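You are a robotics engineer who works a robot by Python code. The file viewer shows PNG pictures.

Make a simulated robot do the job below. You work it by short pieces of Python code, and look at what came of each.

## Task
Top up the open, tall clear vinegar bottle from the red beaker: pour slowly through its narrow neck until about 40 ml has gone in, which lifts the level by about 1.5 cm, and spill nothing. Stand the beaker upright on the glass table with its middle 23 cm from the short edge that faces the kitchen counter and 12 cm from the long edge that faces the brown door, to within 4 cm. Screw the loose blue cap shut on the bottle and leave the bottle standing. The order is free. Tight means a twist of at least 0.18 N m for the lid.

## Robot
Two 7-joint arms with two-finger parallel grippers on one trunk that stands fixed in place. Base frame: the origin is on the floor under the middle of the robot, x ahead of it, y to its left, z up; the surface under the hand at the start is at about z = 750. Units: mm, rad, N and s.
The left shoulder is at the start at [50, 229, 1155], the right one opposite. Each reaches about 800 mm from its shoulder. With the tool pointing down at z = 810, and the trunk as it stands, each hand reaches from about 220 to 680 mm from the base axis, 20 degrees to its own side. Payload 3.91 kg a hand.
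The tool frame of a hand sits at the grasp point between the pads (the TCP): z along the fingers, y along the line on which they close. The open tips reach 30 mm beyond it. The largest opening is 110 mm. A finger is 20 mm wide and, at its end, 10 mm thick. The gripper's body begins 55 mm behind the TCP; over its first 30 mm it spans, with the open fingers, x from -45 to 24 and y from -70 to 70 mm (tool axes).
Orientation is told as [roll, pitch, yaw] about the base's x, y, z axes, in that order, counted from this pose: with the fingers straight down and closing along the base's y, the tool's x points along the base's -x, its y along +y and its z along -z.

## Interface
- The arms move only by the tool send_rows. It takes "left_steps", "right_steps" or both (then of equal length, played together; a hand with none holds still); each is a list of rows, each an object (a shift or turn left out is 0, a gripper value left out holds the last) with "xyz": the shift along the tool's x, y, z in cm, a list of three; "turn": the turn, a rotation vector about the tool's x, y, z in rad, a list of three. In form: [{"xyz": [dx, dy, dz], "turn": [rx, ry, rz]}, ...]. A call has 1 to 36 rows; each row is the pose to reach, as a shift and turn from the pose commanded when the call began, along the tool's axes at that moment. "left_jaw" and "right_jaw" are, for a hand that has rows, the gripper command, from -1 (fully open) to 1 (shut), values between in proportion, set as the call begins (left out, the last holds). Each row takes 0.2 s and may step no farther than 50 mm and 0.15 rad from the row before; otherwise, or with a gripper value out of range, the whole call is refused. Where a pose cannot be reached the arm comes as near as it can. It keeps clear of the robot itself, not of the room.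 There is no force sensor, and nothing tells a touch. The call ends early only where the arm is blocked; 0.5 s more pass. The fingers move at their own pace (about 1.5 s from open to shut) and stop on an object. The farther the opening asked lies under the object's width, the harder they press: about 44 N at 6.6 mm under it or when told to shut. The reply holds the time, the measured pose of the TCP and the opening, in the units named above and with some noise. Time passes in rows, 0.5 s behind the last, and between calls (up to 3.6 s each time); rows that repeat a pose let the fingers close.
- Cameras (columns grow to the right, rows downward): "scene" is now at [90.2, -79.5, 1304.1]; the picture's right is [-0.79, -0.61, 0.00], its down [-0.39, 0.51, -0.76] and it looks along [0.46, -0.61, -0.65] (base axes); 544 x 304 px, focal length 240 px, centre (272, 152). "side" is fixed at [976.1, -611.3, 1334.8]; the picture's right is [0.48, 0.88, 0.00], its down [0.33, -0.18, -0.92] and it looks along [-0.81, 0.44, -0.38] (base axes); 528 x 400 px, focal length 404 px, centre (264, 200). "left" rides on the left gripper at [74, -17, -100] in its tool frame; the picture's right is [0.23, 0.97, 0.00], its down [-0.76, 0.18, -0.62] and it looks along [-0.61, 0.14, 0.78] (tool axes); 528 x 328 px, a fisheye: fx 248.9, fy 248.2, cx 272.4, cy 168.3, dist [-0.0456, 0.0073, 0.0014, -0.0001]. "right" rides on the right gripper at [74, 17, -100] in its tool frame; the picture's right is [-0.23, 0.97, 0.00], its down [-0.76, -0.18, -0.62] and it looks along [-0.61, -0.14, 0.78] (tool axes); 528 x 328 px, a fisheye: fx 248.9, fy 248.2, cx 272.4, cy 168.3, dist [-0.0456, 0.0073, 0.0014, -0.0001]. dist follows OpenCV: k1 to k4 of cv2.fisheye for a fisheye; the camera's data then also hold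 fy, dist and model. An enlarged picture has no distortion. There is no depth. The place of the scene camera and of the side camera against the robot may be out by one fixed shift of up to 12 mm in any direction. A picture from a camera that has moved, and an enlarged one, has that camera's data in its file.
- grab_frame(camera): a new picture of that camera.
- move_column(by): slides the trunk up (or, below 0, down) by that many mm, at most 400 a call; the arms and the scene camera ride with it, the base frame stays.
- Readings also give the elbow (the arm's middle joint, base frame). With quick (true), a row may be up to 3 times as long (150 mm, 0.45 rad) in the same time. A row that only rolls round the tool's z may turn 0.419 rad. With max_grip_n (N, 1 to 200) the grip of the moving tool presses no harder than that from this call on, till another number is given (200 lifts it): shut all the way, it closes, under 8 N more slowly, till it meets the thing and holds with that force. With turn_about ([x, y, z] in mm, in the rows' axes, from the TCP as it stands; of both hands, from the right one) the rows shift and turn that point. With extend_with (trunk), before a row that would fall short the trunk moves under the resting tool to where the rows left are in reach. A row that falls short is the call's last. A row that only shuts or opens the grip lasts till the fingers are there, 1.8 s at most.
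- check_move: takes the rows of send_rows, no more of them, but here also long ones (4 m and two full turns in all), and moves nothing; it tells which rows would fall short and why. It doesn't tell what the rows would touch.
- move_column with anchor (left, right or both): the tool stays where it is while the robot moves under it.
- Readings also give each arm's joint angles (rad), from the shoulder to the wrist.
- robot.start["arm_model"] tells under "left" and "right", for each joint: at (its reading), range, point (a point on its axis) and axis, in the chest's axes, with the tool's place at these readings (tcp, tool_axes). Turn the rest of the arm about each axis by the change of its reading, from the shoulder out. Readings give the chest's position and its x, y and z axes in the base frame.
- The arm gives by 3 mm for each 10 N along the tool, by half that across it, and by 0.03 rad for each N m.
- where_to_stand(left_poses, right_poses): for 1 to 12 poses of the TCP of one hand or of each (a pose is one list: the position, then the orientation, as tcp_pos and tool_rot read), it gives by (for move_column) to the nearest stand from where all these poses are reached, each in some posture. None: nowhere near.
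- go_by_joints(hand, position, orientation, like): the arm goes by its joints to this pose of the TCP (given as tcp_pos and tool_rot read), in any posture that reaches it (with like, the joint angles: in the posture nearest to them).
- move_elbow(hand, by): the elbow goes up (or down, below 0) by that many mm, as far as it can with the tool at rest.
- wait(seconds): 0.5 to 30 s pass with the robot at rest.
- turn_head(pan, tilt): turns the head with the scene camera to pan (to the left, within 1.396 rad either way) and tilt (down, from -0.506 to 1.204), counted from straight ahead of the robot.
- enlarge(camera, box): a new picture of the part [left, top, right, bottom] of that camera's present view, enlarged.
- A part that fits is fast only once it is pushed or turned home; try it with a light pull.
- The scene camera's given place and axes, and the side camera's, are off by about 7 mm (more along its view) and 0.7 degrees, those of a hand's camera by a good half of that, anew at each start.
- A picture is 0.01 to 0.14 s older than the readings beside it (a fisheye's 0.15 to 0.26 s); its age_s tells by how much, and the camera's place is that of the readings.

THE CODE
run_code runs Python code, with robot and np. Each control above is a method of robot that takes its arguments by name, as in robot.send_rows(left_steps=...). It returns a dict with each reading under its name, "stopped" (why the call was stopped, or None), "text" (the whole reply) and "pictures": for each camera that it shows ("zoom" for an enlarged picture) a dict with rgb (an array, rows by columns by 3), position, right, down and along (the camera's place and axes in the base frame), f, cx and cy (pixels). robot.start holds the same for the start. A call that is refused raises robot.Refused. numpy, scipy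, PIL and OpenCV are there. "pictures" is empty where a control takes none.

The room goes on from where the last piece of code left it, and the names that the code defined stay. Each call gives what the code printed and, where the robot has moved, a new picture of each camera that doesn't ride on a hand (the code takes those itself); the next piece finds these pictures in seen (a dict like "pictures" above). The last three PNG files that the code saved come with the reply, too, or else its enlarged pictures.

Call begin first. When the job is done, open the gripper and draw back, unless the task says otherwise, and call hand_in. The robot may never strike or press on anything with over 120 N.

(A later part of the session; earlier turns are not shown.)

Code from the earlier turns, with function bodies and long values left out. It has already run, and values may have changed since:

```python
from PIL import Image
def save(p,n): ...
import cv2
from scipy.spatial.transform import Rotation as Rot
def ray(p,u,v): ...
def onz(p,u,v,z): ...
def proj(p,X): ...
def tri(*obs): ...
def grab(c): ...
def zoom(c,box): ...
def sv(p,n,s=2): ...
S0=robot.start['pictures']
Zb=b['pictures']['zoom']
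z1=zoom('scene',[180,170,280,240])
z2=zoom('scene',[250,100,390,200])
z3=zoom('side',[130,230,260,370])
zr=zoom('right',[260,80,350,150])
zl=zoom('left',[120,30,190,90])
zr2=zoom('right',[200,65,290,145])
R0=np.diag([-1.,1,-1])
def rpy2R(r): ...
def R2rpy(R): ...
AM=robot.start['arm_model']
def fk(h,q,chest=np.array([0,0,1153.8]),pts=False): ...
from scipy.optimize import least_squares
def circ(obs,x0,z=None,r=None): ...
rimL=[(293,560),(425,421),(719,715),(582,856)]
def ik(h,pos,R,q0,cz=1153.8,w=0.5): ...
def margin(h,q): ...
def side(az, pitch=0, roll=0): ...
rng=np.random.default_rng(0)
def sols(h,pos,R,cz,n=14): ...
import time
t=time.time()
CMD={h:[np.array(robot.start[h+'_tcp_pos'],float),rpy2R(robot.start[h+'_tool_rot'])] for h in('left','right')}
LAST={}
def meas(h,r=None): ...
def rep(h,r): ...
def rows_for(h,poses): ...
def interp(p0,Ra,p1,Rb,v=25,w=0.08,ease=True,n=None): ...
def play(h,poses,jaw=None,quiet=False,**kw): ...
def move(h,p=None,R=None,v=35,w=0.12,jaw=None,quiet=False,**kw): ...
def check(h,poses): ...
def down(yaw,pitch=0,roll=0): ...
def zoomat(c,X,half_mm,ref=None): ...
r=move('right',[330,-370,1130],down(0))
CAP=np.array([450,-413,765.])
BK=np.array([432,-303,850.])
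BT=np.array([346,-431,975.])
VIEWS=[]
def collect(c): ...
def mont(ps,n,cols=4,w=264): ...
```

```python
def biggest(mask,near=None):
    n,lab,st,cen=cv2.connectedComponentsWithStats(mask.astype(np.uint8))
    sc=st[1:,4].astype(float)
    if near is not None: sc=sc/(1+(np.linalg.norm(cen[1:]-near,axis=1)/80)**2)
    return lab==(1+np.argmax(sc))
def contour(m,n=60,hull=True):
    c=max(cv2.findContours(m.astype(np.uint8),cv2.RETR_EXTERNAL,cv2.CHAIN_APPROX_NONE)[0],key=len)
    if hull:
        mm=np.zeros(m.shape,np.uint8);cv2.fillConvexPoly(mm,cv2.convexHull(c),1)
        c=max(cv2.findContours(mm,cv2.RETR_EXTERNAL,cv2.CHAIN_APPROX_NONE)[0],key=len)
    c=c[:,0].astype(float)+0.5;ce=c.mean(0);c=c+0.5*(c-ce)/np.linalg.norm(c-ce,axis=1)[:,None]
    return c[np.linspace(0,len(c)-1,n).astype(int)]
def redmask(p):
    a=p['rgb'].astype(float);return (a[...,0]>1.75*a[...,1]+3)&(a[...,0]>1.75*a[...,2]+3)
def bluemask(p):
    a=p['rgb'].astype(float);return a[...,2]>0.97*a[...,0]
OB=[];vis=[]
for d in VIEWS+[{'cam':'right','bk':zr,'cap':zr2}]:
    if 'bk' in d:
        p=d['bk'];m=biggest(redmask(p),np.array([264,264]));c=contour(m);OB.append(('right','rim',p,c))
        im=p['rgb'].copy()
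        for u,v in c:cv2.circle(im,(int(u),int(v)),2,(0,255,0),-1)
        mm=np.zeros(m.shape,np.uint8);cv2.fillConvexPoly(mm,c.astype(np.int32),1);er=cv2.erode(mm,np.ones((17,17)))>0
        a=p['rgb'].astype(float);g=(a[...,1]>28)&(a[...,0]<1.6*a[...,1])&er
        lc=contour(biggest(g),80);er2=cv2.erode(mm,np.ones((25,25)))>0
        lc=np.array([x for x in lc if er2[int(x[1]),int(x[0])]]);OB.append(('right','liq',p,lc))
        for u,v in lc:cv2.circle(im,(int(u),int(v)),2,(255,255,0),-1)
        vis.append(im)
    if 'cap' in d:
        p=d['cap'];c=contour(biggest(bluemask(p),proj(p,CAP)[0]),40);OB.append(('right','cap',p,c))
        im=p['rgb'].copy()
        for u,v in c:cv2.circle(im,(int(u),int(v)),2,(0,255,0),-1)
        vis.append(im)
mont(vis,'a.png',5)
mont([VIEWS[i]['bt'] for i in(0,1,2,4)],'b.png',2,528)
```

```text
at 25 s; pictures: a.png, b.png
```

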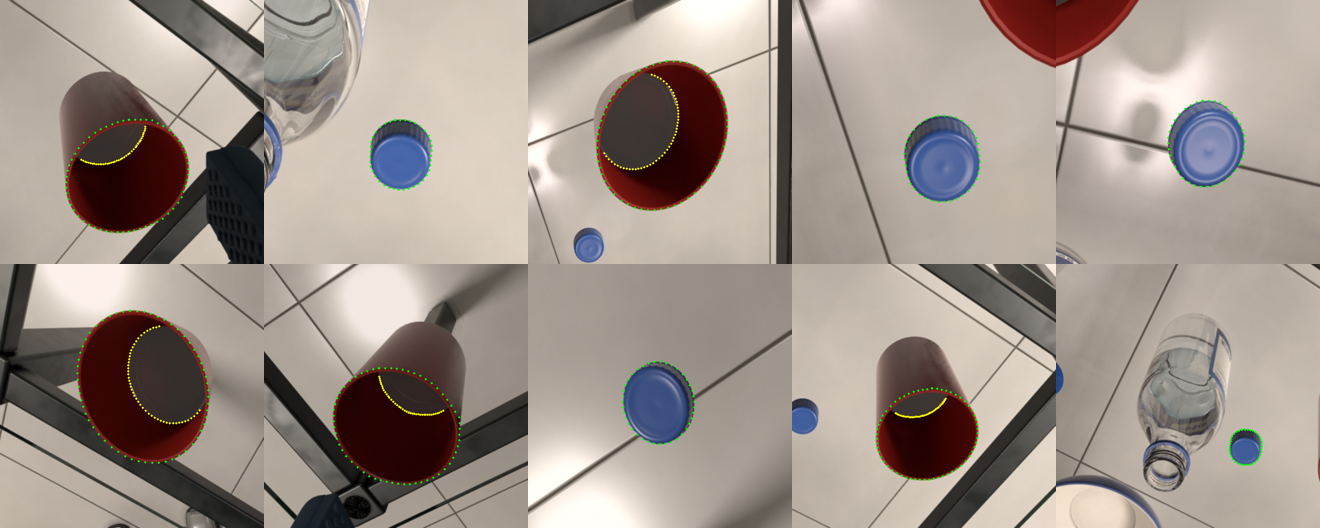

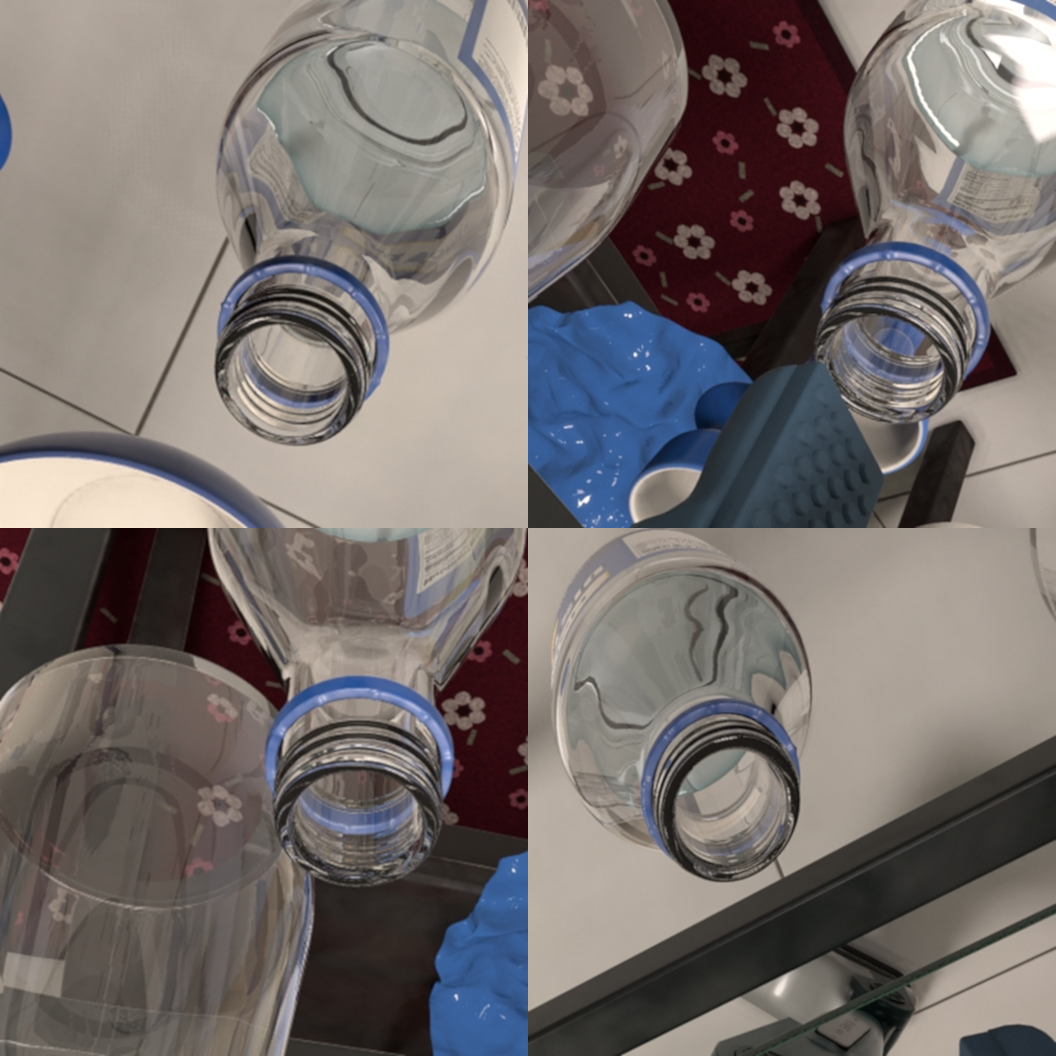

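```python
ds=collect('scene');dd=collect('side')
sv(ds['bt'],'a.png');sv(dd['bt'],'b.png')
vis=[]
for d in (ds,dd):
    p=d['bk'];a=p['rgb'].astype(float);m=(a[...,0]>1.18*a[...,1]+6)&(a[...,0]>1.18*a[...,2]+6)
    c=contour(biggest(m,proj(p,BK)[0]),80);OB.append((d['cam'],'bksil',p,c))
    im=p['rgb'].copy()
    for u,v in c:cv2.circle(im,(int(u),int(v)),1,(0,255,0),-1)
    vis.append(im)
    p=d['cap'];a=p['rgb'].astype(float);c=contour(biggest(a[...,2]>1.35*a[...,0]+5,proj(p,CAP)[0]),40);OB.append((d['cam'],'cap',p,c))
    im=p['rgb'].copy()
    for u,v in c:cv2.circle(im,(int(u),int(v)),1,(0,255,0),-1)
    vis.append(im)
mont(vis,'c.png',2,528)
for i,pts in[(0,[(226,375),(288,327),(349,382),(290,433)]),(1,[(303,358),(358,318),(413,368),(362,409)]),(2,[(294,292),(357,250),(420,292),(357,341)]),(4,[(147,284),(213,221),(259,270),(200,340)])]:
    OB.append(('right','mouth',VIEWS[i]['bt'],np.array(pts,float)))
```

```text
at 25 s; pictures: a.png, b.png, c.png
```

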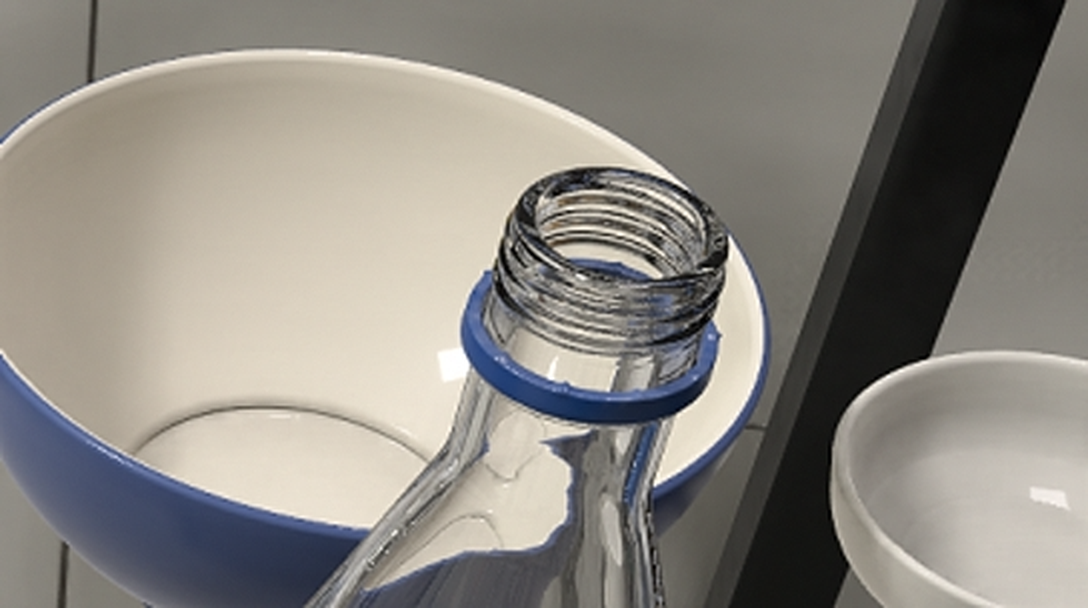

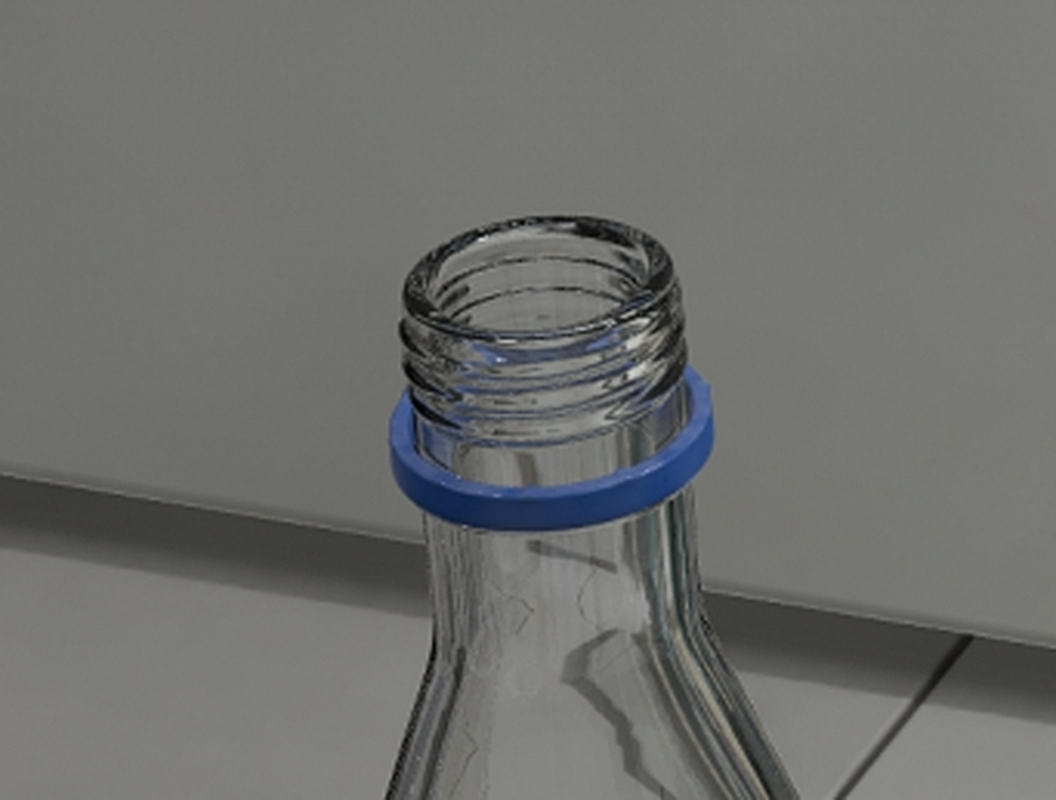

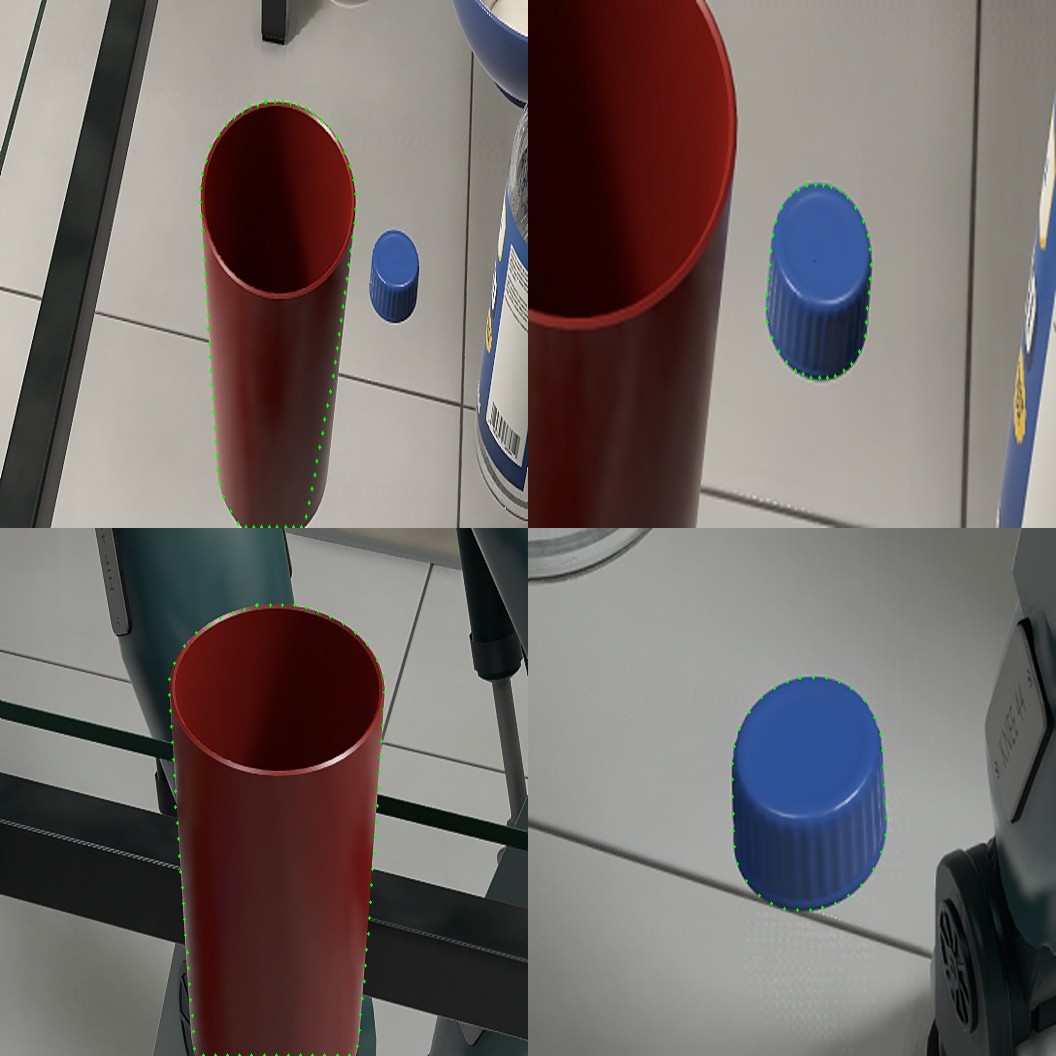

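```python
OB=[o for o in OB if o[1]!='bksil']
A=lambda pts,s=1:np.array(pts,float)/s
OB+=[('scene','rim',z2,A([(220,305),(322,238),(425,312),(322,384)],2)),('scene','bksil',z2,A([(241,515),(231,420),(315,561),(389,520),(405,425)],2)),
('side','rim',Zb,A([(287,167),(336,139),(384,168),(336,196)])),('side','bksil',Zb,A([(296,285),(291,225),(335,314),(372,290),(378,230)])),
('side','rim',z3,A([(845,370),(965,296),(965,447)],2)),('side','bksil',z3,A([(860,600),(868,700),(970,749)],2)),
('scene','mouth',ds['bt'],A([(535,215),(600,187),(706,240),(640,280)],2)),('side','mouth',dd['bt'],A([(427,290),(535,232),(650,262),(540,325)],2)),
('right','bksil',zr,A([(490,290),(345,395),(590,350),(338,550)],2)),
('left','rim',zl,A(rimL,2)),('left','bksil',zl,A([(890,570),(705,375),(830,445),(875,645)],2)),('left','liq',zl,A([(558,490),(600,620),(708,697)],2))]
CAL={c:np.zeros(6) for c in('right','left','scene','side')}
def fix(p,c,cal=None):
    k=CAL[c] if cal is None else cal
    M=np.stack([p['right'],p['down'],p['along']],1);U,_,Vt=np.linalg.svd(M);M=U@Vt
    M2=M@Rot.from_rotvec(k[3:]).as_matrix();q=dict(p);q['position']=p['position']+M@k[:3];q['right'],q['down'],q['along']=M2.T;return q
def rays(p,uv):
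    d=np.outer((uv[:,0]-p['cx'])/p['f'],p['right'])+np.outer((uv[:,1]-p['cy'])/p['f'],p['down'])+p['along'];return p['position'],d
def cres(p,uv,x,y,z,r):
    o,d=rays(p,uv);P=o+d*((z-o[2])/d[:,2])[:,None];return np.hypot(P[:,0]-x,P[:,1]-y)-r
def sres(p,uv,x,y,z0,z1,r0,r1):
    return np.min([cres(p,uv,x,y,z0+(z1-z0)*s,r0+(r1-r0)*s) for s in np.linspace(0,1,25)],0)
names='bx by bz br br0 lz lr cx cy cz cr tz mx my mz mr'.split()
x0=np.r_[432,-303,885,40,33,800,33,450,-413,770,15,750,346,-431,990,10.5,np.zeros(24)]
cams=['right','left','scene','side']
def resid(x,det=False):
    g=dict(zip(names,x));out=[]
    for c,k,p,uv in OB:
        i=16+6*cams.index(c);q=fix(p,c,x[i:i+6])
        if k=='rim':e=cres(q,uv,g['bx'],g['by'],g['bz'],g['br'])
        if k=='liq':e=cres(q,uv,g['bx'],g['by'],g['lz'],g['lr'])
        if k=='mouth':e=cres(q,uv,g['mx'],g['my'],g['mz'],g['mr'])
        if k=='cap':e=sres(q,uv,g['cx'],g['cy'],g['tz'],g['cz'],g['cr'],g['cr'])
        if k=='bksil':e=sres(q,uv,g['bx'],g['by'],g['tz']+1,g['bz'],g['br0'],g['br'])
        if det:print(c,k,np.sqrt((e**2).mean()).round(2))
        out.append(e*min(1,np.sqrt(4/len(e)))/0.4)
    for j,c in enumerate(cams):
        s=(3,0.005) if j<2 else (7,0.009);i=16+6*j
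        out+= [x[i:i+3]/s[0],x[i+3:i+6]/s[1]]
    return np.concatenate(out)
o=least_squares(resid,x0,x_scale=np.r_[np.ones(16),np.tile([1,1,1,.002,.002,.002],4)])
sd=np.sqrt(np.diag(np.linalg.inv(o.jac.T@o.jac)))
G=dict(zip(names,o.x));print({k:(round(v,1),round(s,1)) for (k,v),s in zip(G.items(),sd)})
for j,c in enumerate(cams):CAL[c]=o.x[16+6*j:22+6*j];print(c,CAL[c].round(4))
resid(o.x,True);
```

```text
{'bx': (np.float64(440.7), np.float64(0.2)), 'by': (np.float64(-304.4), np.float64(0.3)), 'bz': (np.float64(878.8), np.float64(2.5)), 'br': (np.float64(41.0), np.float64(0.1)), 'br0': (np.float64(33.8), np.float64(0.2)), 'lz': (np.float64(779.3), np.float64(2.8)), 'lr': (np.float64(33.7), np.float64(0.3)), 'cx': (np.float64(459.6), np.float64(0.3)), 'cy': (np.float64(-416.7), np.float64(0.2)), 'cz': (np.float64(765.4), np.float64(2.8)), 'cr': (np.float64(15.8), np.float64(0.1)), 'tz': (np.float64(750.4), np.float64(2.8)), 'mx': (np.float64(356.3), np.float64(0.2)), 'my': (np.float64(-436.9), np.float64(0.2)), 'mz': (np.float64(980.9), np.float64(2.3)), 'mr': (np.float64(10.0), np.float64(0.1))}
right [ 2.0410e-01 -1.4738e+00 -6.7311e+00 -8.0000e-04 -8.9000e-03  3.4000e-03]
left [ 5.6067e+00  8.3790e-01  3.6983e+00  1.5000e-03  5.4000e-03 -6.0000e-04]
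scene [-4.5470e+00 -1.7110e-01  2.7155e+00  6.7000e-03 -1.0300e-02 -2.7000e-03]
side [-7.59170e+00  1.53162e+01 -7.54510e+00  5.80000e-03  6.50000e-03
 -3.40000e-03]
right rim 0.56
right liq 0.13
right cap 0.45
right rim 0.33
right liq 0.35
right cap 0.23
right cap 0.31
right rim 0.77
right liq 0.37
right rim 0.52
right liq 0.36
right cap 0.44
right rim 0.5
right liq 0.29
right cap 0.39
scene cap 0.38
side cap 0.35
right mouth 0.57
right mouth 0.39
right mouth 0.74
right mouth 0.28
scene rim 0.29
scene bksil 0.96
side rim 0.79
side bksil 0.24
side rim 0.69
side bksil 0.69
scene mouth 0.42
side mouth 0.52
right bksil 1.32
left rim 0.15
left bksil 1.03
left liq 0.5
at 25 s; pictures: none, as the robot has not moved
```

```python
sd0=fix(S0['side'],'side');sc0=fix(S0['scene'],'scene');rv0=fix(VIEWS[0]['full'],'right')
print('jug top',tri((sd0,116,232),(rv0,243/2,52/2)),'jug base',onz(sd0,126,311,752))
print('egg1',tri((sd0,110,341),(rv0,331/2,178/2),(sc0,310,159)),'egg2',tri((sd0,66,340),(rv0,259/2,165/2)))
print('bowl',tri((rv0,388/2,305/2),(sc0,270,139)))
print('salt',tri((rv0,490/2,354/2),(sc0,230,145)))
print('soy top',tri((sd0,21,251),(rv0,97/2,80/2)))
C1=onz(fix(z1,'scene'),218/2,348/2,750);print('corner',C1,onz(sd0,385,329,750),onz(rv0,832/2,197/2,750))
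print('short',onz(sc0,310,256,750),onz(sd0,78,272,750));print('long',onz(sc0,192,68,750),onz(sc0,175,120,750),onz(rv0,635/2,407/2,750))
# top-down mosaic of the table plane from the right camera view
xs=np.arange(750,0,-1.);ys=np.arange(0,-800,-1.);X,Y=np.meshgrid(xs,ys,indexing='ij')
P=np.stack([X.ravel(),Y.ravel(),np.full(X.size,750.)],1)
uv=proj(rv0,P).reshape(*X.shape,2).astype(np.float32)
Image.fromarray(cv2.remap(rv0['rgb'],uv[...,0]-.5,uv[...,1]-.5,cv2.INTER_CUBIC)).save('a.png')
sv(zoom('side',[0,200,200,380]),'b.png')
def vol(th,r0=32.3,r1=39.0,H=124.5):
    z=np.linspace(0,H,400);r=r0+(r1-r0)*z/H
    # liquid where x >= r1-(H-z)/tan(th)
    d=np.clip((r1-(H-z)/np.tan(np.radians(th)))/r,-1,1)
    return np.trapezoid(r*r*(np.arccos(d)-d*np.sqrt(1-d*d)),z)/1000
print([(t,round(vol(t),1)) for t in range(60,88,2)])
```

```text
jug top (array([ 208.30639846, -530.92887146,  958.90618946]), [1.3, 1.3]) jug base [ 184.01211873 -532.48684635  752.        ]
egg1 (array([ 344.20943265, -584.38896054,  812.68264258]), [0.9, 0.5, 1.0]) egg2 (array([ 301.80280469, -655.1198697 ,  812.61428444]), [0.9, 0.9])
bowl (array([ 493.90786152, -578.33996956,  823.25793094]), [2.7, 2.7])
salt (array([ 615.82644811, -506.71910562,  782.87409391]), [3.0, 3.0])
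soy top (array([ 141.78550829, -703.63804509,  929.28605249]), [0.2, 0.2])
corner [499.71064107 -62.76335735 750.        ] [504.28268458 -63.00941856 750.        ] [500.08977126 -68.10936787 750.        ]
short [ 197.43622914 -350.88042503  750.        ] [ -44.48146981 -609.03978663  750.        ]
long [1395.51654797 -933.53671218  750.        ] [ 964.30782809 -511.9275348   750.        ] [ 782.17499805 -347.42630781  750.        ]
[(60, np.float64(216.3)), (62, np.float64(195.8)), (64, np.float64(174.9)), (66, np.float64(154.1)), (68, np.float64(133.8)), (70, np.float64(114.1)), (72, np.float64(95.2)), (74, np.float64(77.4)), (76, np.float64(60.6)), (78, np.float64(45.1)), (80, np.float64(31.1)), (82, np.float64(18.8)), (84, np.float64(8.7)), (86, np.float64(1.6))]
at 25 s; pictures: a.png, b.png
```

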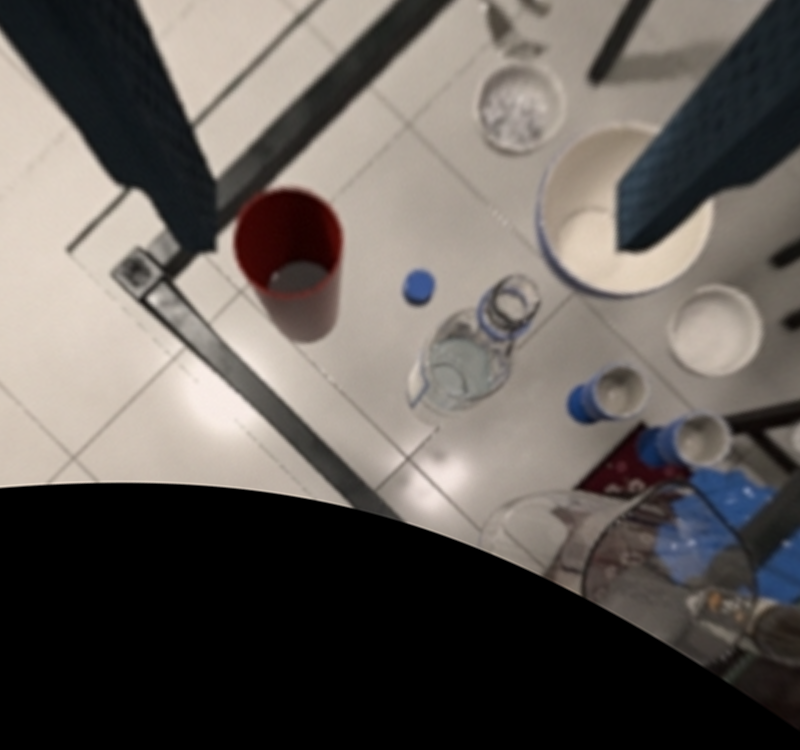

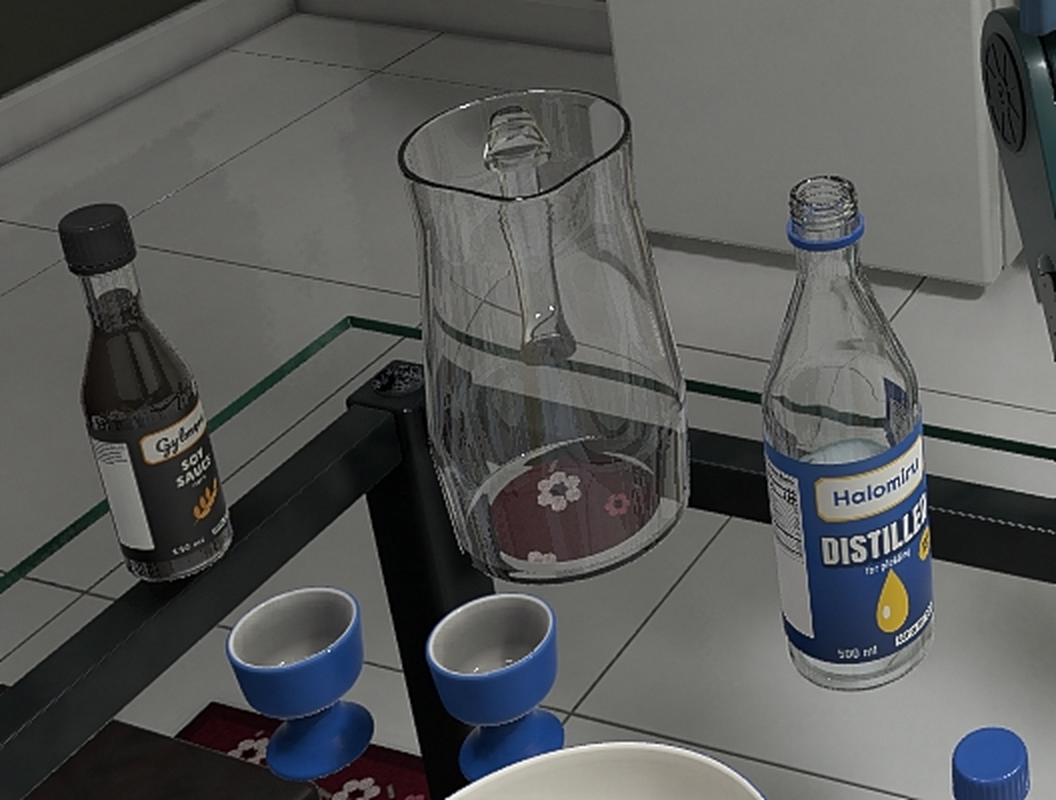

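```python
BKP=np.array([G['bx'],G['by'],750.4]);MOUTH=np.array([G['mx'],G['my'],G['mz']]);HB=128.5;RB=40.8
OBST={'jug':(195,-531,75,962),'handle':(115,-505,30,955),'bottle':(356,-437,34,982),'soy':(140,-703,28,930)}
def segclear(a,b,rad,ob):
    x,y,r,h=ob;P=a+(b-a)*np.linspace(0,1,25)[:,None]
    dr=np.maximum(np.hypot(P[:,0]-x,P[:,1]-y)-r,0);dz=np.maximum(P[:,2]-h,0);return np.hypot(dr,dz).min()-rad
def clear(h,q,cz):
    p,R,P,_=fk(h,q,np.array([0,0,cz]),True)
    segs=[(P[1],P[3],60),(P[3],P[5],55),(P[5],p-R[:,2]*100,50),(p+R@[-10,-50,-75],p+R@[-10,50,-75],38),(p+R@[74,17 if h=='right' else -17,-110],p+R@[40,0,-130],30)]
    o={k:int(min(segclear(a,b,r,ob) for a,b,r in segs)) for k,ob in OBST.items()}
    o['tab']=int(min(min(a[2],b[2])-r for a,b,r in segs[2:])-750);return o
def track(h,poses,q,cz,every=1):
    for i,(p,R) in enumerate(poses):
        q,e=ik(h,p,R,q,cz,w=2.0);q,e=ik(h,p,R,q,cz,w=.5)
        if i%every==0 or i==len(poses)-1:print(p.round(),q.round(2),'e',round(e,1),'m',margin(h,q).min().round(2),'elb',fk(h,q,np.array([0,0,cz]),True)[2][3].round(),clear(h,q,cz))
    return q
GAZ,GP,GH,GB=-20,15,75,6
Rg=side(GAZ,GP);fw=np.array([np.cos(np.radians(GAZ)),np.sin(np.radians(GAZ)),0])
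Pg=BKP+[0,0,GH]-fw*GB
# beaker frame (origin base centre, x forward, z up) in tool frame
Rb0=Rot.from_euler('z',GAZ,degrees=True).as_matrix()
B_R=Rg.T@Rb0;B_t=Rg.T@(BKP-Pg)
def pourpose(lip,psi,phi,th):
    d=np.array([np.cos(np.radians(psi)),np.sin(np.radians(psi)),0])
    Rb=Rot.from_rotvec(np.cross([0,0,1],d)*np.radians(th)).as_matrix()@Rot.from_euler('z',psi-phi,degrees=True).as_matrix()
    lb=np.array([RB*np.cos(np.radians(phi)),RB*np.sin(np.radians(phi)),HB])
    R=Rb@B_R.T;return np.array(lip)-R@(B_t+B_R@lb),R
q=np.array(LAST['r']['right_joint angles'])
for cz in(1280,):
    print(cz)
    way=[CMD['right'],(np.array([400,-280,1100.]),side(GAZ,60)),(Pg-fw*85+[0,0,150],Rg),(Pg-fw*85+[0,0,20],Rg),(Pg,Rg),(Pg+[20,0,300],Rg),pourpose(MOUTH+[0,0,190],105,50,0),pourpose(MOUTH+[0,0,130],105,50,50),pourpose(MOUTH+[0,0,8],105,50,65),pourpose(MOUTH+[0,0,8],105,50,80)]
    qq=q
    for a_,b_ in zip(way[:-1],way[1:]): qq=track('right',interp(*a_,*b_,n=6,ease=False),qq,cz,every=10)
```

```text
1280
[ 383. -380. 1100.] [-0.37  2.26  0.02  2.05 -1.21  0.91  1.47] e 0.0 m 0.31 elb [ 140. -468. 1457.] {'jug': 202, 'handle': 265, 'bottle': 152, 'soy': 373, 'tab': 384}
[ 400. -280. 1100.] [-0.53  2.47  0.25  2.39 -2.03  0.8   1.96] e 0.0 m 0.09 elb [ 192. -417. 1482.] {'jug': 235, 'handle': 298, 'bottle': 162, 'soy': 433, 'tab': 371}
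[ 393. -279. 1079.] [-0.68  2.42  0.29  2.47 -2.37  0.99  2.21] e 0.0 m 0.05 elb [ 213. -430. 1451.] {'jug': 212, 'handle': 275, 'bottle': 142, 'soy': 418, 'tab': 344}
[ 355. -273.  975.] [-1.15  2.57  0.29  2.49 -2.86  1.57  2.69] e 87.6 m 0.0 elb [ 298. -393. 1370.] {'jug': 158, 'handle': 221, 'bottle': 99, 'soy': 380, 'tab': 270}
[ 355. -273.  954.] [-1.15  2.57  0.27  2.46 -2.86  1.5   2.69] e 100.6 m 0.0 elb [ 298. -393. 1369.] {'jug': 152, 'handle': 216, 'bottle': 89, 'soy': 374, 'tab': 260}
[ 355. -273.  845.] [-1.15  2.57  0.18  2.32 -2.86  1.15  2.68] e 170.2 m 0.0 elb [ 297. -395. 1369.] {'jug': 125, 'handle': 199, 'bottle': 48, 'soy': 351, 'tab': 221}
[ 368. -278.  842.] [-1.15  2.57  0.18  2.29 -2.86  1.12  2.68] e 169.6 m 0.0 elb [ 297. -395. 1369.] {'jug': 126, 'handle': 203, 'bottle': 41, 'soy': 351, 'tab': 219}
[ 435. -302.  825.] [-1.15  2.57  0.17  2.12 -2.86  0.96  2.64] e 171.6 m 0.0 elb [ 297. -395. 1368.] {'jug': 136, 'handle': 228, 'bottle': 13, 'soy': 355, 'tab': 211}
[ 438. -302.  875.] [-1.15  2.57  0.21  2.15 -2.86  1.09  2.63] e 135.6 m 0.0 elb [ 298. -394. 1369.] {'jug': 147, 'handle': 236, 'bottle': 27, 'soy': 365, 'tab': 223}
[ 455. -302. 1125.] [-0.87  2.57  0.29  2.4  -2.86  1.52  2.57] e 13.8 m 0.0 elb [ 264. -393. 1434.] {'jug': 232, 'handle': 303, 'bottle': 144, 'soy': 433, 'tab': 352}
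[ 440. -332. 1124.] [-0.68  2.57  0.14  2.45 -2.86  1.29  2.52] e 56.3 m 0.0 elb [ 229. -396. 1471.] {'jug': 231, 'handle': 300, 'bottle': 153, 'soy': 424, 'tab': 366}
[ 363. -481. 1117.] [-0.47  1.    0.73  1.53 -0.81  1.42 -1.38] e 0.0 m 0.59 elb [  -8. -497. 1134.] {'jug': 127, 'handle': 134, 'bottle': 124, 'soy': 188, 'tab': 339}
[ 365. -485. 1116.] [-0.5   1.01  0.77  1.57 -0.89  1.39 -1.43] e 0.0 m 0.61 elb [ -11. -499. 1139.] {'jug': 127, 'handle': 142, 'bottle': 125, 'soy': 199, 'tab': 339}
[ 370. -505. 1111.] [-0.63  0.99  0.94  1.83 -1.39  1.23 -1.63] e 0.0 m 0.52 elb [ -32. -497. 1147.] {'jug': 125, 'handle': 163, 'bottle': 126, 'soy': 239, 'tab': 336}
[ 370. -505. 1093.] [-0.64  0.97  0.91  1.85 -1.43  1.19 -1.67] e 0.0 m 0.51 elb [ -37. -493. 1142.] {'jug': 107, 'handle': 157, 'bottle': 111, 'soy': 228, 'tab': 319}
[ 369. -503. 1007.] [-0.66  0.85  0.72  1.87 -1.67  0.94 -1.83] e 0.0 m 0.5 elb [ -56. -471. 1117.] {'jug': 21, 'handle': 113, 'bottle': 49, 'soy': 182, 'tab': 231}
[ 369. -502. 1010.] [-0.67  0.85  0.72  1.9  -1.72  0.92 -1.82] e 0.0 m 0.48 elb [ -59. -470. 1118.] {'jug': 23, 'handle': 114, 'bottle': 49, 'soy': 185, 'tab': 234}
[ 368. -496. 1024.] [-0.71  0.81  0.74  2.04 -1.97  0.87 -1.76] e 0.0 m 0.44 elb [ -72. -464. 1117.] {'jug': 35, 'handle': 118, 'bottle': 52, 'soy': 195, 'tab': 247}
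at 25 s; pictures: none, as the robot has not moved
```

```python
cz=1280
for nm,(p,R) in [('grasp',(Pg,Rg)),('pre',(Pg-fw*85+[0,0,20],Rg)),('high',(Pg+[20,0,300],Rg)),('place',(np.array([573,-309,825.]),side(-15,GP)))]:
    print(nm)
    ss=sols('right',p,R,cz,24);ss.sort(key=lambda q:(np.sign(q[5]),q[1]))
    last=None
    for q in ss:
        if last is not None and np.abs(q-last).max()<0.25: continue
        last=q;print('  ',q.round(2),margin('right',q).min().round(2),fk('right',q,np.array([0,0,cz]),True)[2][3].round(),clear('right',q,cz))
```

```text
grasp
   [-0.18 -0.4   0.49  1.58  1.83 -0.15  1.  ] 0.0 [  15. -116.  993.] {'jug': 144, 'handle': 218, 'bottle': 41, 'soy': 366, 'tab': 47}
   [-0.25 -0.24  0.29  1.58 -2.36 -0.07 -0.93] 0.16 [  -7. -161.  982.] {'jug': 144, 'handle': 211, 'bottle': 41, 'soy': 366, 'tab': 47}
   [-0.29 -0.08  0.11  1.58 -1.68 -0.22 -1.44] 0.32 [ -18. -207.  978.] {'jug': 144, 'handle': 195, 'bottle': 41, 'soy': 366, 'tab': 47}
   [-0.28  0.19 -0.17  1.58 -1.42 -0.5  -1.43] 0.6 [ -15. -286.  981.] {'jug': 144, 'handle': 152, 'bottle': 41, 'soy': 354, 'tab': 47}
   [-0.21  0.42 -0.43  1.58 -1.26 -0.74 -1.33] 0.82 [   9. -347.  996.] {'jug': 111, 'handle': 103, 'bottle': 41, 'soy': 296, 'tab': 47}
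   [-0.06  0.61 -0.75  1.58 -1.11 -0.96 -1.21] 0.93 [  50. -396. 1018.] {'jug': 68, 'handle': 55, 'bottle': 41, 'soy': 244, 'tab': 47}
   [ 0.26  0.77 -1.26  1.58 -0.9  -1.22 -1.03] 0.79 [ 118. -432. 1055.] {'jug': 35, 'handle': 48, 'bottle': 41, 'soy': 214, 'tab': 47}
   [ 0.62  0.79 -1.76  1.58 -0.7  -1.41 -0.85] 0.6 [ 182. -435. 1088.] {'jug': 46, 'handle': 84, 'bottle': 41, 'soy': 230, 'tab': 47}
   [ 0.43  0.8  -1.5   1.58 -0.81 -1.31 -0.95] 0.69 [ 148. -437. 1071.] {'jug': 36, 'handle': 62, 'bottle': 41, 'soy': 216, 'tab': 47}
   [-0.23 -0.29  0.35  1.58 -0.34  0.05 -3.  ] 0.0 [  -1. -146.  985.] {'jug': 144, 'handle': 214, 'bottle': 41, 'soy': 366, 'tab': 47}
   [-0.26 -0.22  0.27  1.58  0.95  0.08  2.06] 0.18 [  -8. -165.  982.] {'jug': 144, 'handle': 210, 'bottle': 41, 'soy': 366, 'tab': 47}
   [-0.27 -0.15  0.19  1.58  1.32  0.15  1.77] 0.25 [ -14. -186.  979.] {'jug': 144, 'handle': 203, 'bottle': 41, 'soy': 366, 'tab': 47}
   [-0.14  0.53 -0.59  1.58  1.96  0.86  1.87] 0.91 [  29. -375. 1007.] {'jug': 88, 'handle': 76, 'bottle': 41, 'soy': 267, 'tab': 47}
pre
   [-0.51 -0.4   0.29  1.81  2.65 -0.1   0.27] 0.0 [ -73. -113. 1019.] {'jug': 134, 'handle': 191, 'bottle': 95, 'soy': 361, 'tab': 67}
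   [-0.55 -0.15  0.06  1.81 -1.89 -0.24 -1.28] 0.25 [ -94. -184. 1009.] {'jug': 134, 'handle': 191, 'bottle': 95, 'soy': 361, 'tab': 67}
   [-0.54  0.14 -0.17  1.81 -1.55 -0.54 -1.4 ] 0.54 [ -91. -268. 1006.] {'jug': 134, 'handle': 189, 'bottle': 95, 'soy': 361, 'tab': 67}
   [-0.47  0.37 -0.39  1.81 -1.39 -0.79 -1.36] 0.68 [ -65. -335. 1011.] {'jug': 134, 'handle': 148, 'bottle': 95, 'soy': 341, 'tab': 67}
   [ 1.04  0.53 -2.57  1.81 -0.3  -1.9  -0.46] 0.0 [ 277. -376. 1127.] {'jug': 111, 'handle': 161, 'bottle': 85, 'soy': 321, 'tab': 67}
   [-0.32  0.59 -0.67  1.81 -1.24 -1.05 -1.27] 0.7 [ -18. -392. 1025.] {'jug': 118, 'handle': 97, 'bottle': 95, 'soy': 274, 'tab': 67}
   [ 0.13  0.82 -1.31  1.81 -0.99 -1.42 -1.08] 0.58 [  84. -443. 1058.] {'jug': 52, 'handle': 48, 'bottle': 95, 'soy': 209, 'tab': 67}
   [ 0.45  0.84 -1.72  1.81 -0.83 -1.6  -0.94] 0.41 [ 144. -446. 1078.] {'jug': 47, 'handle': 63, 'bottle': 95, 'soy': 213, 'tab': 67}
   [ 2.91  2.47  2.33  1.81 -1.18 -1.15 -1.23] 0.06 [   5. -410. 1032.] {'jug': 98, 'handle': 77, 'bottle': 95, 'soy': 251, 'tab': 67}
   [-0.51 -0.39  0.27  1.81 -0.34  0.1  -3.  ] 0.0 [ -75. -117. 1019.] {'jug': 134, 'handle': 191, 'bottle': 95, 'soy': 361, 'tab': 67}
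   [-0.52 -0.36  0.25  1.81 -0.03  0.09  2.99] 0.01 [ -78. -124. 1017.] {'jug': 134, 'handle': 191, 'bottle': 95, 'soy': 361, 'tab': 67}
   [-0.55 -0.22  0.12  1.81  1.06  0.17  2.  ] 0.18 [ -91. -163. 1011.] {'jug': 134, 'handle': 191, 'bottle': 95, 'soy': 361, 'tab': 67}
   [-0.39  0.51 -0.55  1.81  1.84  0.94  1.83] 0.7 [ -39. -371. 1018.] {'jug': 134, 'handle': 118, 'bottle': 95, 'soy': 300, 'tab': 67}
high
   [ 0.03 -0.4   0.23  2.41 -0.24 -0.99  2.91] 0.0 [  79. -112.  994.] {'jug': 222, 'handle': 276, 'bottle': 134, 'soy': 424, 'tab': 347}
   [-0.02  0.01  0.04  2.41 -0.33 -1.11 -2.9 ] 0.1 [  63. -232.  970.] {'jug': 184, 'handle': 188, 'bottle': 134, 'soy': 391, 'tab': 347}
   [-0.01  0.33 -0.1   2.41 -0.35 -1.23 -2.56] 0.1 [  66. -329.  986.] {'jug': 106, 'handle': 96, 'bottle': 134, 'soy': 298, 'tab': 347}
   [ 0.33  1.02 -0.65  2.41 -0.25 -1.46 -1.82] 0.1 [ 120. -487. 1122.] {'jug': 100, 'handle': 106, 'bottle': 134, 'soy': 209, 'tab': 347}
   [ 0.57  1.13 -0.94  2.41 -0.21 -1.5  -1.66] 0.1 [ 138. -503. 1163.] {'jug': 141, 'handle': 148, 'bottle': 134, 'soy': 229, 'tab': 347}
   [ 0.85  1.19 -1.25  2.41 -0.17 -1.52 -1.53] 0.1 [ 153. -510. 1198.] {'jug': 175, 'handle': 182, 'bottle': 134, 'soy': 254, 'tab': 347}
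   [ 0.   -0.26  0.16  2.41  2.86  1.03 -0.06] 0.0 [  71. -152.  980.] {'jug': 222, 'handle': 252, 'bottle': 134, 'soy': 424, 'tab': 347}
   [ 0.01  0.47 -0.17  2.41  2.8   1.28  0.73] 0.06 [  72. -368. 1003.] {'jug': 75, 'handle': 63, 'bottle': 134, 'soy': 262, 'tab': 347}
   [ 0.15  0.84 -0.42  2.41  2.85  1.4   1.11] 0.02 [  99. -455. 1073.] {'jug': 60, 'handle': 59, 'bottle': 134, 'soy': 204, 'tab': 347}
place
   [ 0.21 -0.21  0.48  1.15  1.84 -0.1   0.98] 0.19 [ 131. -172.  986.] {'jug': 189, 'handle': 235, 'bottle': 90, 'soy': 417, 'tab': 46}
   [ 0.17 -0.11  0.29  1.15 -2.39 -0.04 -0.9 ] 0.29 [ 120. -201.  979.] {'jug': 176, 'handle': 212, 'bottle': 90, 'soy': 402, 'tab': 46}
   [ 0.14  0.08 -0.02  1.15 -1.54 -0.24 -1.45] 0.49 [ 113. -255.  977.] {'jug': 144, 'handle': 161, 'bottle': 87, 'soy': 363, 'tab': 46}
   [ 0.17  0.24 -0.28  1.15 -1.35 -0.4  -1.38] 0.64 [ 119. -298.  985.] {'jug': 110, 'handle': 119, 'bottle': 79, 'soy': 321, 'tab': 46}
   [ 0.3   0.47 -0.74  1.15 -1.1  -0.65 -1.2 ] 0.87 [ 147. -357. 1014.] {'jug': 57, 'handle': 75, 'bottle': 60, 'soy': 269, 'tab': 46}
   [ 0.97  0.57 -2.09  1.15 -0.48 -1.1  -0.64] 0.48 [ 268. -381. 1119.] {'jug': 109, 'handle': 174, 'bottle': 29, 'soy': 311, 'tab': 46}
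   [ 0.48  0.58 -1.13  1.15 -0.91 -0.82 -1.04] 0.98 [ 181. -384. 1045.] {'jug': 50, 'handle': 80, 'bottle': 43, 'soy': 254, 'tab': 46}
   [ 0.8   0.62 -1.75  1.15 -0.64 -1.02 -0.79] 0.81 [ 237. -392. 1094.] {'jug': 82, 'handle': 134, 'bottle': 25, 'soy': 279, 'tab': 46}
   [ 0.24 -0.26  0.58  1.15 -1.47  0.16 -2.08] 0.14 [ 138. -159.  991.] {'jug': 194, 'handle': 245, 'bottle': 90, 'soy': 421, 'tab': 46}
   [ 0.18 -0.13  0.33  1.15  0.06  0.03  2.89] 0.11 [ 122. -194.  980.] {'jug': 179, 'handle': 218, 'bottle': 90, 'soy': 406, 'tab': 46}
   [ 0.16 -0.07  0.23  1.15  1.17  0.07  1.88] 0.33 [ 118. -211.  977.] {'jug': 171, 'handle': 205, 'bottle': 90, 'soy': 397, 'tab': 46}
   [ 0.28  0.44 -0.68  1.15  2.01  0.62  1.91] 0.85 [ 143. -351. 1010.] {'jug': 62, 'handle': 77, 'bottle': 63, 'soy': 273, 'tab': 46}
at 25 s; pictures: none, as the robot has not moved
```

```python
def setgrasp(gaz,gp,gh,gb):
    global GAZ,GP,GH,GB,Rg,fw,Pg,B_R,B_t
    GAZ,GP,GH,GB=gaz,gp,gh,gb
    Rg=side(GAZ,GP);fw=np.array([np.cos(np.radians(GAZ)),np.sin(np.radians(GAZ)),0]);Pg=BKP+[0,0,GH]-fw*GB
    Rb0=Rot.from_euler('z',GAZ,degrees=True).as_matrix();B_R=Rg.T@Rb0;B_t=Rg.T@(BKP-Pg)
setgrasp(-25,15,75,5)
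for cz,psi,phi in[(1280,-95,-60),(1200,-95,-60),(1280,-100,-80)]:
    print(cz,psi,phi)
    d=np.array([np.cos(np.radians(psi)),np.sin(np.radians(psi)),0])
    way=[(Pg-fw*85+[0,0,20],Rg),(Pg,Rg),(Pg+[0,0,150],Rg),pourpose(MOUTH-d*60+[0,0,70],psi,phi,30),pourpose(MOUTH-d*4+[0,0,30],psi,phi,60),pourpose(MOUTH+[0,0,8],psi,phi,70),pourpose(MOUTH+[0,0,8],psi,phi,80)]
    qq=np.array([-0.47,0.37,-0.39,1.81,-1.39,-0.79,-1.36])
    for a_,b_ in zip(way[:-1],way[1:]): qq=track('right',interp(*a_,*b_,n=4,ease=False),qq,cz,every=10)
```

```text
1280 -95 -60
[ 378. -275.  840.] [-0.38  0.3  -0.38  1.74 -1.36 -0.83 -1.41] e 0.0 m 0.7 elb [ -45. -313.  996.] {'jug': 146, 'handle': 156, 'bottle': 90, 'soy': 349, 'tab': 62}
[ 436. -302.  825.] [-0.21  0.3  -0.35  1.56 -1.3  -0.75 -1.39] e 0.0 m 0.71 elb [   5. -315.  985.] {'jug': 135, 'handle': 130, 'bottle': 49, 'soy': 326, 'tab': 47}
[ 436. -302.  863.] [-0.24  0.33 -0.33  1.72 -1.17 -0.78 -1.56] e 0.0 m 0.74 elb [  -3. -325.  989.] {'jug': 131, 'handle': 126, 'bottle': 49, 'soy': 321, 'tab': 84}
[ 436. -302.  975.] [-0.25  0.43 -0.3   2.11 -0.82 -0.98 -1.94] e 0.0 m 0.41 elb [  -1. -354. 1000.] {'jug': 120, 'handle': 106, 'bottle': 49, 'soy': 295, 'tab': 197}
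[ 418. -305.  988.] [-0.3   0.43 -0.25  2.21 -0.72 -1.03 -1.92] e 0.0 m 0.3 elb [ -15. -353. 1003.] {'jug': 129, 'handle': 116, 'bottle': 53, 'soy': 302, 'tab': 208}
[ 363. -313. 1026.] [-0.44  0.39 -0.08  2.5  -0.42 -1.19 -1.83] e 0.0 m 0.01 elb [ -54. -345. 1011.] {'jug': 131, 'handle': 144, 'bottle': 86, 'soy': 327, 'tab': 243}
[ 362. -326. 1025.] [-0.48  0.42  0.04  2.51 -0.23 -1.14 -1.78] e 0.0 m 0.0 elb [ -63. -356. 1020.] {'jug': 118, 'handle': 139, 'bottle': 76, 'soy': 324, 'tab': 241}
[ 358. -365. 1022.] [-0.61  0.51  0.38  2.45  0.36 -0.92 -1.69] e 0.0 m 0.07 elb [ -88. -387. 1051.] {'jug': 81, 'handle': 124, 'bottle': 49, 'soy': 290, 'tab': 233}
[ 358. -367. 1019.] [-0.62  0.51  0.4   2.43  0.41 -0.9  -1.68] e 0.0 m 0.08 elb [ -91. -388. 1053.] {'jug': 78, 'handle': 122, 'bottle': 47, 'soy': 283, 'tab': 230}
[ 358. -372. 1011.] [-0.66  0.53  0.44  2.38  0.57 -0.81 -1.68] e 0.0 m 0.14 elb [ -97. -393. 1061.] {'jug': 69, 'handle': 114, 'bottle': 41, 'soy': 263, 'tab': 221}
[ 358. -373. 1014.] [-0.67  0.54  0.46  2.37  0.63 -0.8  -1.67] e 0.0 m 0.14 elb [ -98. -396. 1064.] {'jug': 69, 'handle': 114, 'bottle': 41, 'soy': 260, 'tab': 223}
[ 357. -377. 1022.] [-0.7   0.57  0.53  2.35  0.81 -0.76 -1.67] e 0.0 m 0.16 elb [-101. -405. 1073.] {'jug': 70, 'handle': 113, 'bottle': 42, 'soy': 249, 'tab': 230}
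1200 -95 -60
[ 378. -275.  840.] [-0.43  0.36 -0.37  2.05 -1.13 -0.93 -1.7 ] e 0.0 m 0.47 elb [ -54. -333.  926.] {'jug': 146, 'handle': 145, 'bottle': 90, 'soy': 329, 'tab': 62}
[ 436. -302.  825.] [-0.26  0.38 -0.33  1.88 -1.02 -0.85 -1.71] e 0.0 m 0.64 elb [  -6. -338.  915.] {'jug': 124, 'handle': 115, 'bottle': 49, 'soy': 304, 'tab': 47}
[ 436. -302.  863.] [-0.26  0.42 -0.32  2.   -0.91 -0.92 -1.83] e 0.0 m 0.51 elb [  -4. -348.  918.] {'jug': 118, 'handle': 106, 'bottle': 49, 'soy': 294, 'tab': 84}
[ 436. -302.  975.] [-0.15  0.49 -0.28  2.32 -0.62 -1.19 -2.15] e 0.0 m 0.2 elb [  27. -370.  924.] {'jug': 94, 'handle': 71, 'bottle': 49, 'soy': 263, 'tab': 197}
[ 418. -305.  988.] [-0.18  0.46 -0.22  2.41 -0.54 -1.26 -2.13] e 0.0 m 0.1 elb [  18. -364.  922.] {'jug': 103, 'handle': 81, 'bottle': 53, 'soy': 272, 'tab': 208}
[ 363. -313. 1026.] [-0.09 -0.4   0.17  2.51 -0.46 -1.18 -2.71] e 43.0 m 0.0 elb [  43. -111.  913.] {'jug': 144, 'handle': 214, 'bottle': 70, 'soy': 371, 'tab': 225}
[ 362. -326. 1025.] [ 0.05 -0.4   0.39  2.51 -0.19 -1.35 -2.81] e 45.4 m 0.0 elb [  82. -115.  913.] {'jug': 123, 'handle': 199, 'bottle': 46, 'soy': 349, 'tab': 225}
[ 358. -365. 1022.] [ 0.48 -0.4   1.03  2.51  0.23 -1.87 -2.96] e 18.9 m 0.0 elb [ 193. -124.  945.] {'jug': 73, 'handle': 148, 'bottle': 31, 'soy': 281, 'tab': 228}
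[ 358. -367. 1019.] [ 0.49 -0.4   1.06  2.51  0.25 -1.89 -2.94] e 15.0 m 0.0 elb [ 195. -124.  946.] {'jug': 71, 'handle': 145, 'bottle': 32, 'soy': 276, 'tab': 226}
[ 358. -372. 1011.] [ 0.5  -0.4   1.14  2.51  0.32 -1.95 -2.86] e 2.8 m 0.0 elb [ 199. -125.  948.] {'jug': 68, 'handle': 140, 'bottle': 38, 'soy': 262, 'tab': 220}
[ 358. -373. 1014.] [ 0.56 -0.4   1.18  2.51  0.3  -1.99 -2.87] e 0.6 m 0.0 elb [ 212. -125.  956.] {'jug': 69, 'handle': 140, 'bottle': 40, 'soy': 259, 'tab': 223}
[ 357. -377. 1022.] [ 0.41 -0.25  1.08  2.48  0.52 -2.01 -2.53] e 0.0 m 0.0 elb [ 180. -168.  925.] {'jug': 70, 'handle': 136, 'bottle': 42, 'soy': 249, 'tab': 230}
1280 -100 -80
[ 378. -275.  840.] [-0.38  0.3  -0.38  1.74 -1.36 -0.83 -1.41] e 0.0 m 0.7 elb [ -45. -313.  996.] {'jug': 146, 'handle': 156, 'bottle': 90, 'soy': 349, 'tab': 62}
[ 436. -302.  825.] [-0.21  0.3  -0.35  1.56 -1.3  -0.75 -1.39] e 0.0 m 0.71 elb [   5. -315.  985.] {'jug': 135, 'handle': 130, 'bottle': 49, 'soy': 326, 'tab': 47}
[ 436. -302.  863.] [-0.24  0.33 -0.33  1.72 -1.17 -0.78 -1.56] e 0.0 m 0.74 elb [  -3. -325.  989.] {'jug': 131, 'handle': 126, 'bottle': 49, 'soy': 321, 'tab': 84}
[ 436. -302.  975.] [-0.25  0.43 -0.3   2.11 -0.82 -0.98 -1.94] e 0.0 m 0.41 elb [  -1. -354. 1000.] {'jug': 120, 'handle': 106, 'bottle': 49, 'soy': 295, 'tab': 197}
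[ 420. -305.  988.] [-0.32  0.47 -0.24  2.2  -0.72 -0.95 -1.88] e 0.0 m 0.31 elb [ -20. -365. 1010.] {'jug': 121, 'handle': 110, 'bottle': 46, 'soy': 294, 'tab': 205}
[ 373. -315. 1025.] [-0.6   0.56  0.01  2.43 -0.43 -0.77 -1.65] e 0.0 m 0.08 elb [ -82. -393. 1052.] {'jug': 111, 'handle': 129, 'bottle': 57, 'soy': 311, 'tab': 227}
[ 371. -328. 1024.] [-0.65  0.57  0.1   2.42 -0.33 -0.67 -1.57] e 0.0 m 0.1 elb [ -92. -398. 1061.] {'jug': 99, 'handle': 126, 'bottle': 47, 'soy': 308, 'tab': 221}
[ 364. -366. 1020.] [-0.79  0.6   0.32  2.33 -0.04 -0.36 -1.33] e 0.0 m 0.19 elb [-115. -410. 1089.] {'jug': 66, 'handle': 103, 'bottle': 27, 'soy': 268, 'tab': 205}
[ 364. -368. 1018.] [-0.79  0.6   0.32  2.31 -0.02 -0.33 -1.31] e 0.0 m 0.2 elb [-116. -410. 1089.] {'jug': 64, 'handle': 99, 'bottle': 26, 'soy': 262, 'tab': 201}
[ 363. -372. 1010.] [-0.8   0.6   0.33  2.26  0.05 -0.23 -1.26] e 0.0 m 0.25 elb [-118. -409. 1091.] {'jug': 55, 'handle': 87, 'bottle': 25, 'soy': 245, 'tab': 191}
[ 363. -374. 1012.] [-0.81  0.6   0.34  2.26  0.08 -0.21 -1.23] e 0.0 m 0.26 elb [-119. -411. 1093.] {'jug': 53, 'handle': 86, 'bottle': 25, 'soy': 242, 'tab': 192}
[ 362. -377. 1021.] [-0.83  0.62  0.37  2.25  0.17 -0.15 -1.16] e 0.0 m 0.26 elb [-120. -416. 1100.] {'jug': 47, 'handle': 84, 'bottle': 25, 'soy': 235, 'tab': 198}
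at 25 s; pictures: none, as the robot has not moved
```

```python
LV=np.array([356,-437,840.])
L0a=zoomat('scene',LV-[8,0,0],55);sv(L0a,'a.png')
L0s=zoomat('side',LV+[0,0,25],55);sv(L0s,'b.png')
def column(by,**kw):
    c0=LAST['r']['chest position'][2]
    r=robot.move_column(by=by,**kw);LAST['r']=r;dz=r['chest position'][2]-c0
    for h in CMD:
        if kw.get('anchor') not in(h,'both'):CMD[h][0]=CMD[h][0]+[0,0,dz]
        rep(h,r)
    return r
column(122)
L0b=zoomat('scene',LV-[8,0,0],55);sv(L0b,'c.png')
def byj(h,p,R,like):
    r=robot.go_by_joints(hand=h,position=list(map(float,p)),orientation=R2rpy(R).tolist(),like=list(map(float,like)));LAST['r']=r
    CMD[h]=[np.array(p,float),R];rep(h,r);return r
p=np.array([450,-280,1120.]);R=side(-15,5)
q,e=ik('right',p,R,np.array([-0.1,0.7,-0.4,2.3,-0.5,-1.2,-2.0]),1277);print(q.round(2),e,clear('right',q,1277))
```

```text
left t 26.7 pos [ 348.9  -52.1 1395.7] err [ 0.6 -0.9  3.9] rerr [-0.001 -0.001 -0.   ] open 110.1 q [2.143, 0.009, -1.236, 1.274, 2.073, -2.014, 1.48] elb [308.1, 213.2, 1450.9] cz 1274.4  
right t 26.7 pos [ 379.4 -399.2 1222.3] err [-0.6  0.8  3.3] rerr [ 0.001 -0.003  0.003] open 110.1 q [-0.108, 2.292, 0.051, 1.866, -0.89, 1.306, 1.309] elb [91.4, -460.5, 1477.8] cz 1274.4  
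[-0.02  0.73 -0.38  2.4  -0.58 -1.15 -2.03] 0.00010849311686410073 {'jug': 60, 'handle': 45, 'bottle': 126, 'soy': 218, 'tab': 328}
at 27 s; pictures: scene, side, a.png, b.png, c.png
```

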